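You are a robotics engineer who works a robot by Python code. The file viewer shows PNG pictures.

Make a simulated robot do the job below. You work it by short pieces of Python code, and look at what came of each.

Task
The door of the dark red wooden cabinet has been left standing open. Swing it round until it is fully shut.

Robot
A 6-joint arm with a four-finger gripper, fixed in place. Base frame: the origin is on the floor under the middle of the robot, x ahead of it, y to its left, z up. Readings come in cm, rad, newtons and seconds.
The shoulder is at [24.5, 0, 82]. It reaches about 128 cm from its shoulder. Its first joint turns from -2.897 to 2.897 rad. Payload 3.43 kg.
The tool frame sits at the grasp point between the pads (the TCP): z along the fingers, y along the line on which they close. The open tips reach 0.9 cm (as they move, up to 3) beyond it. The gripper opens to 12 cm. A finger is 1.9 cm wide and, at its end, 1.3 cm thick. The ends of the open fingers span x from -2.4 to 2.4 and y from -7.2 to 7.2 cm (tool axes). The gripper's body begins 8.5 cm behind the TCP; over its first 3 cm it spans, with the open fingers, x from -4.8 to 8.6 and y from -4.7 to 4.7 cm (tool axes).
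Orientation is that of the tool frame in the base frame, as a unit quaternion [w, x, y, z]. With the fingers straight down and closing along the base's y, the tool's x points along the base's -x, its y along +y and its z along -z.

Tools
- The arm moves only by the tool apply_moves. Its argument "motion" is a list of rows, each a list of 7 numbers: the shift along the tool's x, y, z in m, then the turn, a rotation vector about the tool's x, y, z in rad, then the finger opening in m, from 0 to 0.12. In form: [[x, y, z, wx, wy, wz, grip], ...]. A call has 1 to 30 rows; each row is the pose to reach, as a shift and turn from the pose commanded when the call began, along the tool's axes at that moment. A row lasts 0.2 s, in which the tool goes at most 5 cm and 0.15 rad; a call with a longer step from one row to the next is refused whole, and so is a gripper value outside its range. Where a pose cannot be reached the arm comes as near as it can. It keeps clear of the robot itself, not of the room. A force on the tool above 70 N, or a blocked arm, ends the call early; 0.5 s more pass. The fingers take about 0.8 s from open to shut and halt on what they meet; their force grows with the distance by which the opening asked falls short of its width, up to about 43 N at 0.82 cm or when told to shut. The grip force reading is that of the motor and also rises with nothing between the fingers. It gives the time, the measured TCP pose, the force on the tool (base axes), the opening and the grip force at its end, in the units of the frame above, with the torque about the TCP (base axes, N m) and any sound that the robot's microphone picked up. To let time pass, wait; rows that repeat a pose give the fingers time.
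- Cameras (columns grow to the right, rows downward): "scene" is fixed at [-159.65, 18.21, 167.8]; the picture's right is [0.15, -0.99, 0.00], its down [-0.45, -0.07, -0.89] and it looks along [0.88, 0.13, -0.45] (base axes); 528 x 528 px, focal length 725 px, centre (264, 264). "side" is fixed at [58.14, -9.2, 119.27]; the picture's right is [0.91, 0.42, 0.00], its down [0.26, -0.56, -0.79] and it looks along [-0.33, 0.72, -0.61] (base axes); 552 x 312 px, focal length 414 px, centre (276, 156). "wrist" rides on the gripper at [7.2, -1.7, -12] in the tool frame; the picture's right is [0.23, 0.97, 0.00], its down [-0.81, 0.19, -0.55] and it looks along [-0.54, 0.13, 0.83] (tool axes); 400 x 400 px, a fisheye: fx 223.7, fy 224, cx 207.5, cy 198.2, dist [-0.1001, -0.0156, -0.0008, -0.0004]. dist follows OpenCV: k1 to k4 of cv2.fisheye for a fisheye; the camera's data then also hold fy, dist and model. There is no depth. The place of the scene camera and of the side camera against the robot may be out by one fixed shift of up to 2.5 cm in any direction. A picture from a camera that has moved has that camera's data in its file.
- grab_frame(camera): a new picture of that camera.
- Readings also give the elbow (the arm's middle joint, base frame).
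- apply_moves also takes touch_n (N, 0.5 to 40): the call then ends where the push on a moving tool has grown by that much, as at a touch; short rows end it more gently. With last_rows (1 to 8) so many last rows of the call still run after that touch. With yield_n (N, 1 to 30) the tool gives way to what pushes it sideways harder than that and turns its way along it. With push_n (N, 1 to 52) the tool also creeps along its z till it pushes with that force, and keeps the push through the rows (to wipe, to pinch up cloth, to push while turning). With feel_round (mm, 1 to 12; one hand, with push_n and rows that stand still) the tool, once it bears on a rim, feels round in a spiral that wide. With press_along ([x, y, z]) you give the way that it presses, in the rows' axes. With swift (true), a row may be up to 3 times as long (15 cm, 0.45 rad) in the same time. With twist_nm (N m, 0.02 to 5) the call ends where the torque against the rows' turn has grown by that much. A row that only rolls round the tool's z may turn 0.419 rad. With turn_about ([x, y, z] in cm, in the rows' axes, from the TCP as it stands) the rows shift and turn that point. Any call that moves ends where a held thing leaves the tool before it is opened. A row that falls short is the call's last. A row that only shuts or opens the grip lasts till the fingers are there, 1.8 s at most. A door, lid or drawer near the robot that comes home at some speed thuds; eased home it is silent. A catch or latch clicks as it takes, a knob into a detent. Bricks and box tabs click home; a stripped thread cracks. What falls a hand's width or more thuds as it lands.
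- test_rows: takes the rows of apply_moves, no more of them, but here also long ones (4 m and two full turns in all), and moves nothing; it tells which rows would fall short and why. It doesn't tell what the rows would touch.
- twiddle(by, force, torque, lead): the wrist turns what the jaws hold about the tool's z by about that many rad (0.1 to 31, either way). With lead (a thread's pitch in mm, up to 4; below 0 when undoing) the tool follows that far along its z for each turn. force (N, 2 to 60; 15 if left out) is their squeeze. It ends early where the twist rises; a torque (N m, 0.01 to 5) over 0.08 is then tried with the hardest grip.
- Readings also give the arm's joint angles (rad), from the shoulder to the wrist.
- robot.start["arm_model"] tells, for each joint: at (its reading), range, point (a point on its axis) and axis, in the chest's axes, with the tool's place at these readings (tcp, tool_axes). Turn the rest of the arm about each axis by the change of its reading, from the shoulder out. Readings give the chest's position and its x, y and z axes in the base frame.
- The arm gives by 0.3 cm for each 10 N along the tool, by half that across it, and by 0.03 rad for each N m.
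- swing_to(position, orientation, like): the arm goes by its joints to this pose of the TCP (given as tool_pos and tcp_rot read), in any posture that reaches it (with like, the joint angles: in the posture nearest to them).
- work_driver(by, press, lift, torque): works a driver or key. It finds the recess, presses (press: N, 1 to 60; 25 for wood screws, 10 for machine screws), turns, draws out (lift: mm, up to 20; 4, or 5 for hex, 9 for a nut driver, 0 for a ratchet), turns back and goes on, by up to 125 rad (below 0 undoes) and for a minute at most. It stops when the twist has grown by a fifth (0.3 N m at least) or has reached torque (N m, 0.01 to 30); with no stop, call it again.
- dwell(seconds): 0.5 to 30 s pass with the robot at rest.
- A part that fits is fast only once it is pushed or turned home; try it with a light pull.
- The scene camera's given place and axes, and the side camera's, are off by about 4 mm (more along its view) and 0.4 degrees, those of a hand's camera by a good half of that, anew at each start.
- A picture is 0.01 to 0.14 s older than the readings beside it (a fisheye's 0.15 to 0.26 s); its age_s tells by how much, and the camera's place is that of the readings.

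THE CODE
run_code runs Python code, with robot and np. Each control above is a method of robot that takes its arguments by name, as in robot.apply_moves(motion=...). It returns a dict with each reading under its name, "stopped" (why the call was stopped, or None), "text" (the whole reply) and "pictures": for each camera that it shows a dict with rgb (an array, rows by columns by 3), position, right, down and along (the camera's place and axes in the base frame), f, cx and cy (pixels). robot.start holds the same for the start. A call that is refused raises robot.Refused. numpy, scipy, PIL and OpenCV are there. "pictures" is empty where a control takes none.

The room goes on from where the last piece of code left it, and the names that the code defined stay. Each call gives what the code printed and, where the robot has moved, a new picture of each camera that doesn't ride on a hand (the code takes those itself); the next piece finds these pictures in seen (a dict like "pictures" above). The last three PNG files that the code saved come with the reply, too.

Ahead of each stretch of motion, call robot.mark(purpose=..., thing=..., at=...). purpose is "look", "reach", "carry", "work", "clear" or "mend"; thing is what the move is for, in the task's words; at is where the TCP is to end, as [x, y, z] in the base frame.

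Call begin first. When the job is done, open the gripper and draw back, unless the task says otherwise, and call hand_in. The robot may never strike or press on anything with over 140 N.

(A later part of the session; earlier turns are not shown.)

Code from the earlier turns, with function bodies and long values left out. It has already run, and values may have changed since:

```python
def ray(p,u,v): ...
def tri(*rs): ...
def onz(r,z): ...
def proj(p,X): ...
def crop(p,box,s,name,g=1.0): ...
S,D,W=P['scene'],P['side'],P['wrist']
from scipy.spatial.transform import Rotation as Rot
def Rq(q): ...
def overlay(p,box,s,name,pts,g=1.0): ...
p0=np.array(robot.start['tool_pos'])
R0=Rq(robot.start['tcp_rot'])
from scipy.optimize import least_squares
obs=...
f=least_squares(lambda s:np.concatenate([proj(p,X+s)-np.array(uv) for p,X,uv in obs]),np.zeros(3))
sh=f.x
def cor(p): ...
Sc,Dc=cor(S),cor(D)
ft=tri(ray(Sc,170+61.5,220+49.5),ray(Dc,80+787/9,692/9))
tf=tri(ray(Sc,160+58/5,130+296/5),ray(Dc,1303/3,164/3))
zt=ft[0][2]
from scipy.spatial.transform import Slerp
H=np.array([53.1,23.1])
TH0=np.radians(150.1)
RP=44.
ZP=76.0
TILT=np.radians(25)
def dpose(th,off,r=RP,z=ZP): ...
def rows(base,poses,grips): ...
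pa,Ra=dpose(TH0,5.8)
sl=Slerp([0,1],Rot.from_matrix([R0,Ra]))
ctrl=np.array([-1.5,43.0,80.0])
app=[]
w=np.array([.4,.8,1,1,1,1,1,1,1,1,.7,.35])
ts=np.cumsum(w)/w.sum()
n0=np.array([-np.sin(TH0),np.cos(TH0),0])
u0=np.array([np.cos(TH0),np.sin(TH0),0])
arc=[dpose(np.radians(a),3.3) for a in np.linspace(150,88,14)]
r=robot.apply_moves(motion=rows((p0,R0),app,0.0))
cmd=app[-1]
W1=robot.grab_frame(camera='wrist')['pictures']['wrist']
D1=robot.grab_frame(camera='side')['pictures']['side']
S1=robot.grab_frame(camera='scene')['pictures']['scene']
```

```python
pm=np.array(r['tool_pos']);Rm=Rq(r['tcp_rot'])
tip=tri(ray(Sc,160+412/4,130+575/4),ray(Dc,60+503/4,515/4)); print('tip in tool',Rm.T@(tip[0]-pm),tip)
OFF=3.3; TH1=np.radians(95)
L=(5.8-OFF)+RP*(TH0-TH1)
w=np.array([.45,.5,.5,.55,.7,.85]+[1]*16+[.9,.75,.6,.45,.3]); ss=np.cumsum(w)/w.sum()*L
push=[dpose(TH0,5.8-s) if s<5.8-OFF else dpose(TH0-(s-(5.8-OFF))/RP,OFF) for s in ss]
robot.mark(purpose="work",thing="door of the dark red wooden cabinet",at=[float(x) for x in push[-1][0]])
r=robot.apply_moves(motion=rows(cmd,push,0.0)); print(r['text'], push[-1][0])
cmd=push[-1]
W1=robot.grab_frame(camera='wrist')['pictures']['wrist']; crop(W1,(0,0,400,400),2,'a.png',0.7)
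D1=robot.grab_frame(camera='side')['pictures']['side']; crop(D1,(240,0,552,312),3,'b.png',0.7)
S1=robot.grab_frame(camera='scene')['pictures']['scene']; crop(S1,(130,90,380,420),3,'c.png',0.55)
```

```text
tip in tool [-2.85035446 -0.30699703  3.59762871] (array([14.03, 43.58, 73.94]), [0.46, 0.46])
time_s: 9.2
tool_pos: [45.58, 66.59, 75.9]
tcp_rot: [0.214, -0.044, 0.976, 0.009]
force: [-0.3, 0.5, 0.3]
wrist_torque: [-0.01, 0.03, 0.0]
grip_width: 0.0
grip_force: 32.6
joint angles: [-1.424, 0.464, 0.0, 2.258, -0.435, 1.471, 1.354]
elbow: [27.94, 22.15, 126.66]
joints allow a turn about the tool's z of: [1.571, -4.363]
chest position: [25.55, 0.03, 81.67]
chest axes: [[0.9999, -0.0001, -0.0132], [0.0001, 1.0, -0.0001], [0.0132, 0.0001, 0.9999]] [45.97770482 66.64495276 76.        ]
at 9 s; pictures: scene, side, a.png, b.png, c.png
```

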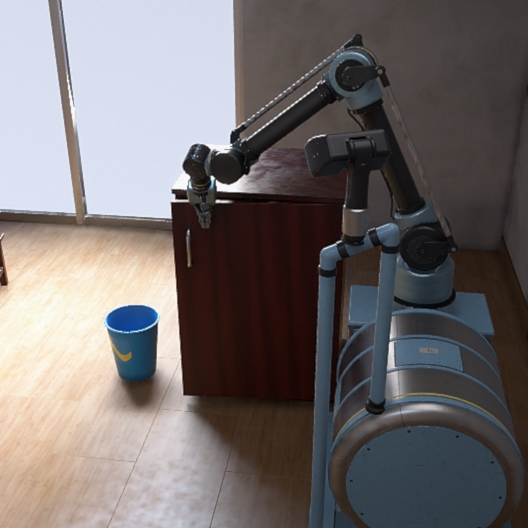

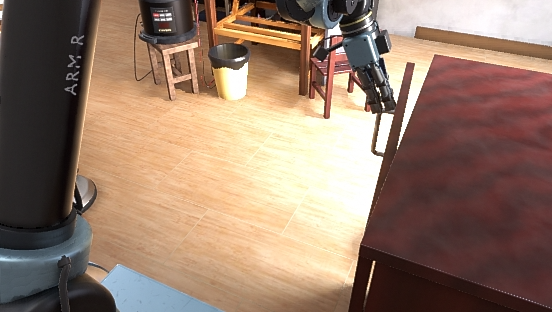

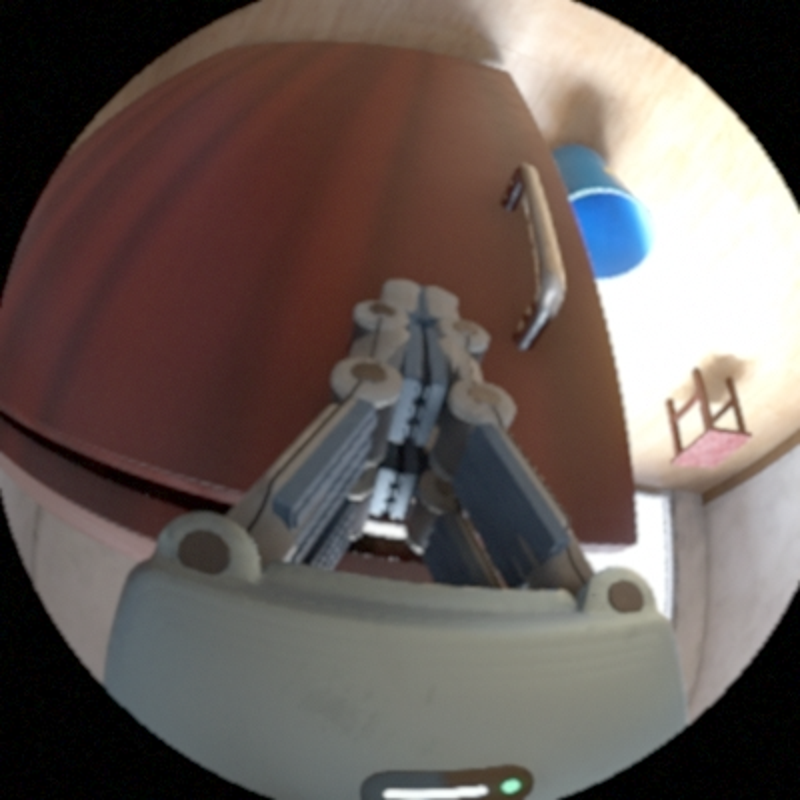

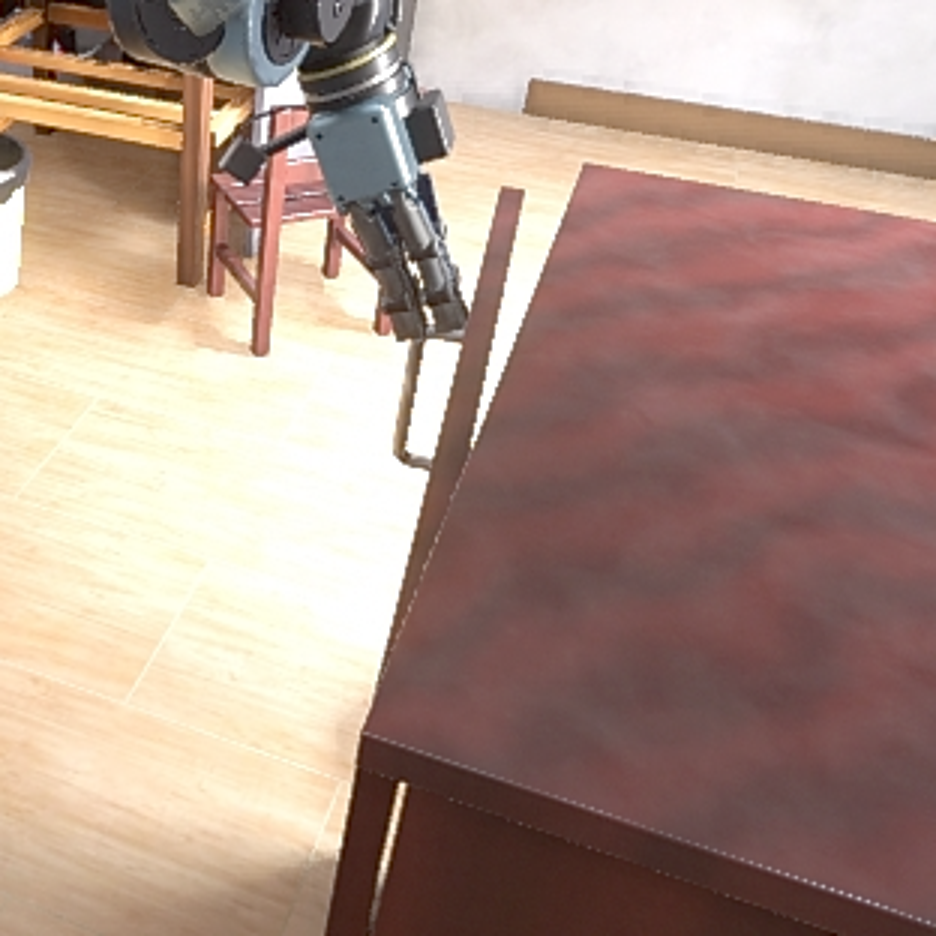

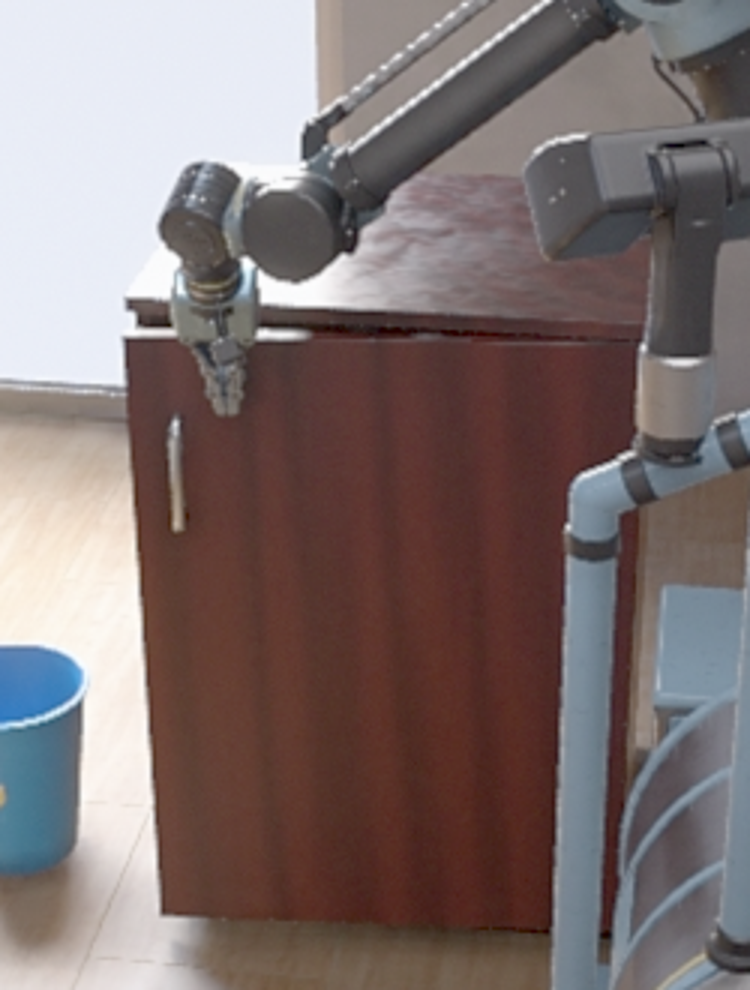

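```python
print('free corner',onz(ray(Dc,240+501/3,187/3),79.45))
angs=list(np.arange(94.5,91.4,-0.5))+list(np.arange(91.25,87.7,-0.25))
fin=[dpose(np.radians(a),OFF) for a in angs]
robot.mark(purpose="work",thing="door of the dark red wooden cabinet",at=[float(x) for x in dpose(np.radians(89.7),OFF)[0]])
r=robot.apply_moves(motion=rows(cmd,fin,0.0),touch_n=10); print(r['text'])
W1=robot.grab_frame(camera='wrist')['pictures']['wrist']; crop(W1,(0,0,400,400),2,'a.png',0.7)
D1=robot.grab_frame(camera='side')['pictures']['side']; crop(D1,(240,0,552,312),3,'b.png',0.7)
S1=robot.grab_frame(camera='scene')['pictures']['scene']; crop(S1,(130,90,380,420),3,'c.png',0.55)
```

```text
free corner [48.27 77.99 79.45]
time_s: 13.3
tool_pos: [49.8, 67.16, 75.8]
tcp_rot: [0.213, 0.007, 0.977, -0.001]
force: [-2.7, -0.8, -1.1]
wrist_torque: [-0.04, 0.06, 0.01]
grip_width: 0.0
grip_force: 32.0
joint angles: [-1.368, 0.499, 0.0, 2.234, -0.435, 1.491, 1.4]
elbow: [29.37, 23.27, 126.02]
joints allow a turn about the tool's z of: [1.571, -4.363]
chest position: [25.56, 0.04, 81.67]
chest axes: [[0.9999, -0.0001, -0.0132], [0.0001, 1.0, -0.0001], [0.0132, 0.0001, 0.9999]]
heard: click
stopped in row 18: the force on the tool changed by as much as was asked; the commanded pose now lies on the row's line, as far along as the tool got
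at 13 s; pictures: scene, side, a.png, b.png, c.png
```

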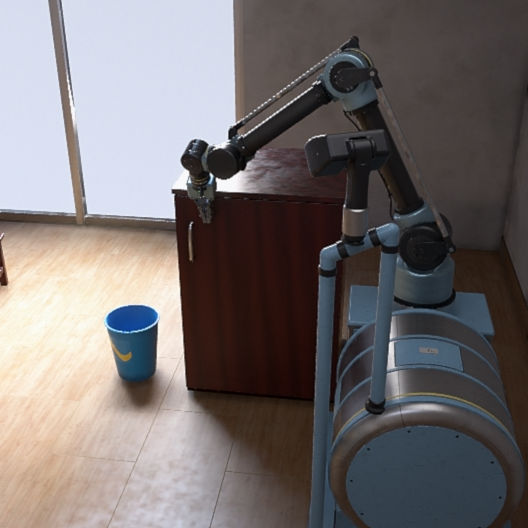

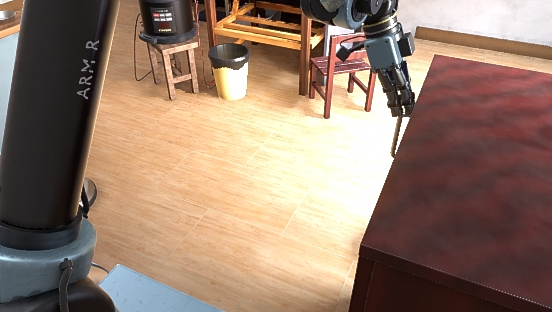

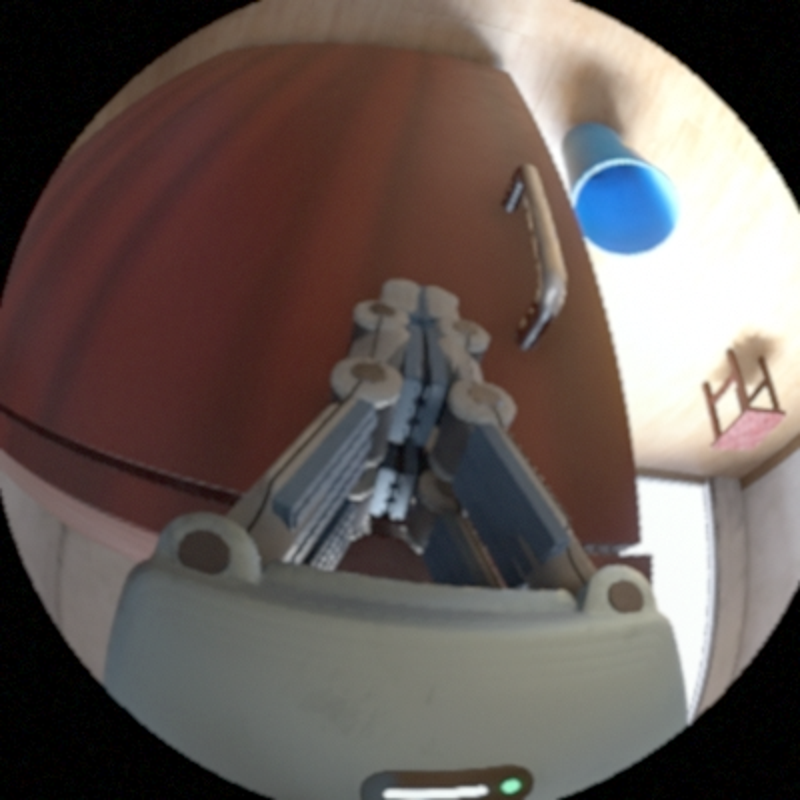

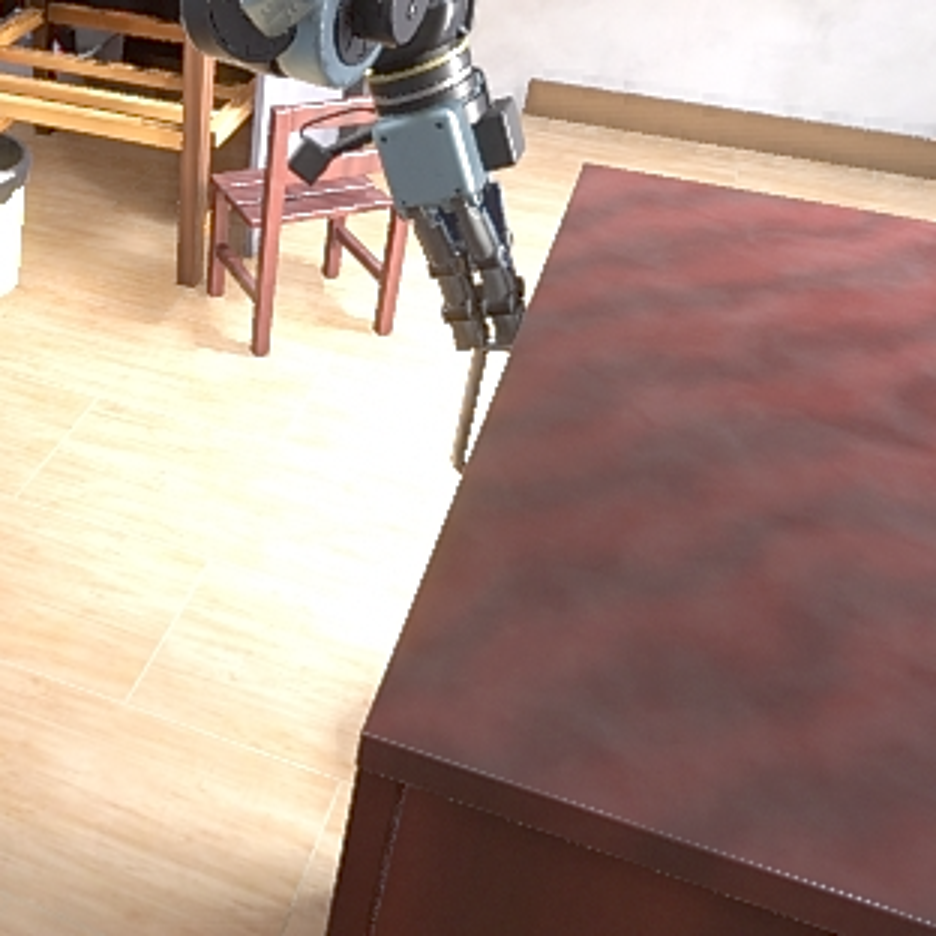

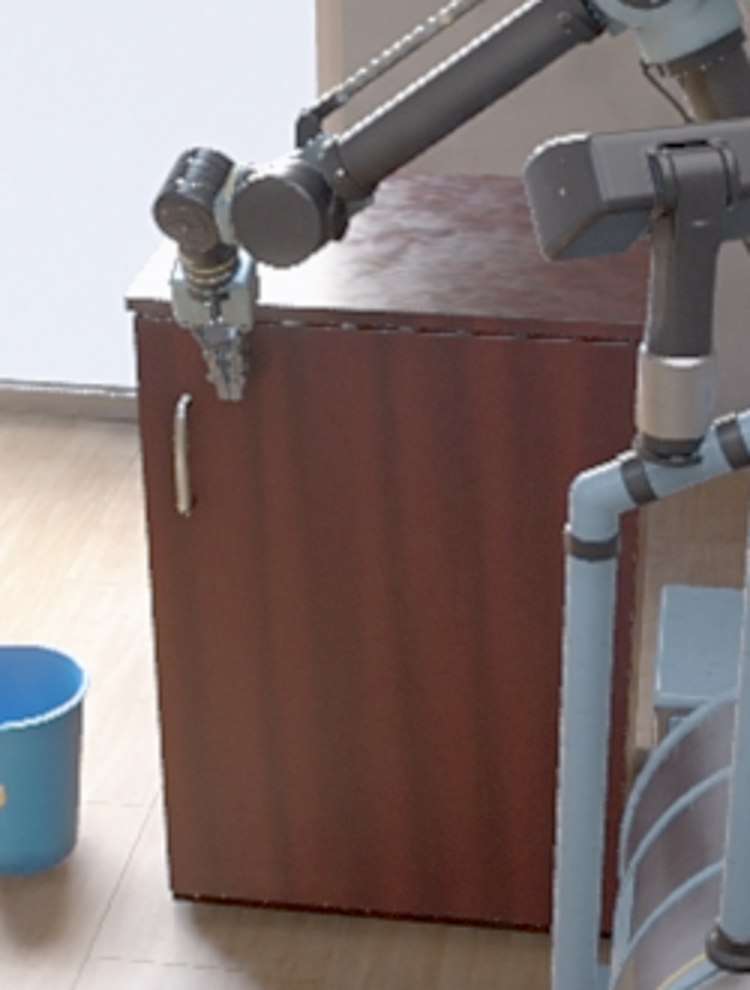

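```python
pm=np.array(r['tool_pos']);Rm=Rq(r['tcp_rot'])
dv=np.array([-14.,-2,8]); ts=[.07,.2,.38,.58,.77,.92,1.]
robot.mark(purpose="clear",thing="door of the dark red wooden cabinet",at=[float(x) for x in pm+dv])
r=robot.apply_moves(motion=rows((pm,Rm),[(pm+t*dv,Rm) for t in ts],[0,0,.12,.12,.12,.12,.12])); print(r['text'])
W2=robot.grab_frame(camera='wrist')['pictures']['wrist']; crop(W2,(0,0,400,400),2,'a.png',0.7)
D2=robot.grab_frame(camera='side')['pictures']['side']; crop(D2,(240,0,552,312),3,'b.png',0.7)
S2=robot.grab_frame(camera='scene')['pictures']['scene']; crop(S2,(130,90,380,420),3,'c.png',0.55)
```

```text
time_s: 15.1
tool_pos: [35.74, 65.33, 83.86]
tcp_rot: [0.218, 0.007, 0.976, 0.001]
force: [-0.3, 0.1, 0.0]
wrist_torque: [0.0, 0.01, 0.01]
grip_width: 11.95
grip_force: 0.1
joint angles: [-1.578, 0.354, 0.0, 2.103, -0.45, 1.574, 1.592]
elbow: [24.5, 17.4, 128.7]
joints allow a turn about the tool's z of: [1.396, -4.538]
chest position: [25.55, 0.04, 81.67]
chest axes: [[0.9999, -0.0001, -0.0132], [0.0001, 1.0, -0.0001], [0.0132, 0.0001, 0.9999]]
at 15 s; pictures: scene, side, a.png, b.png, c.png
```

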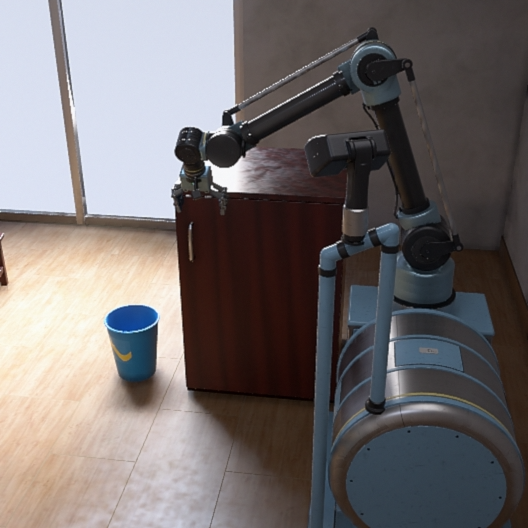

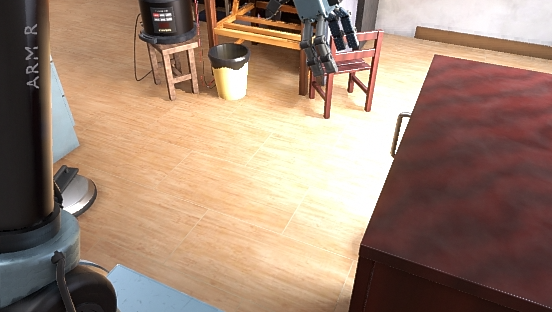

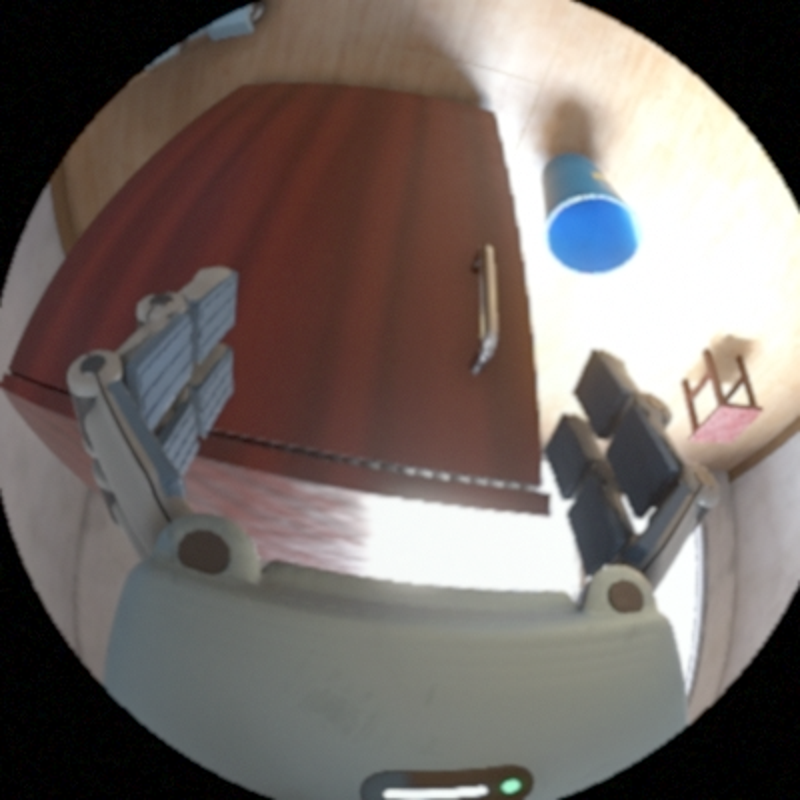

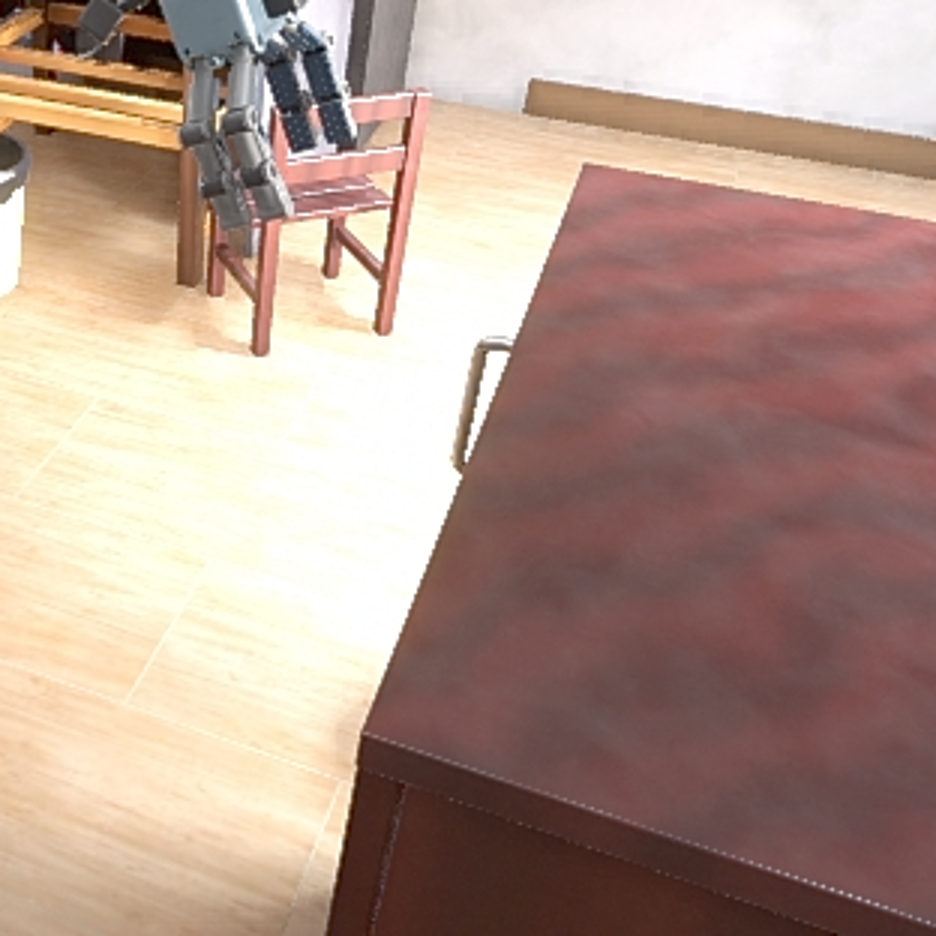

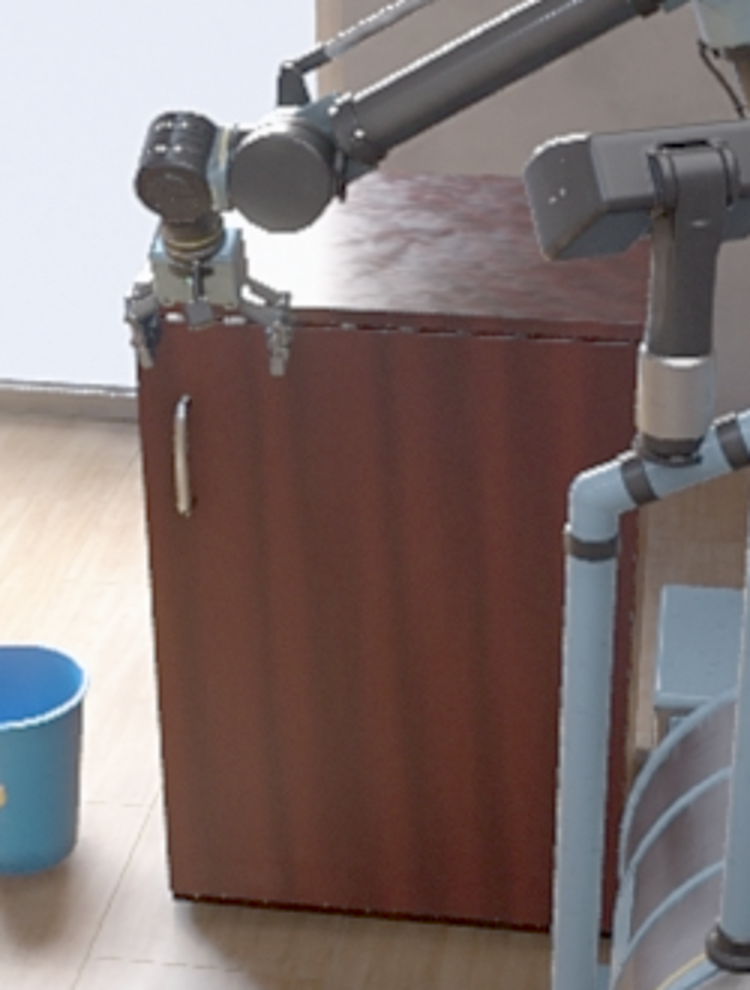

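Request:
hand_in()

```text
Handed in.
```

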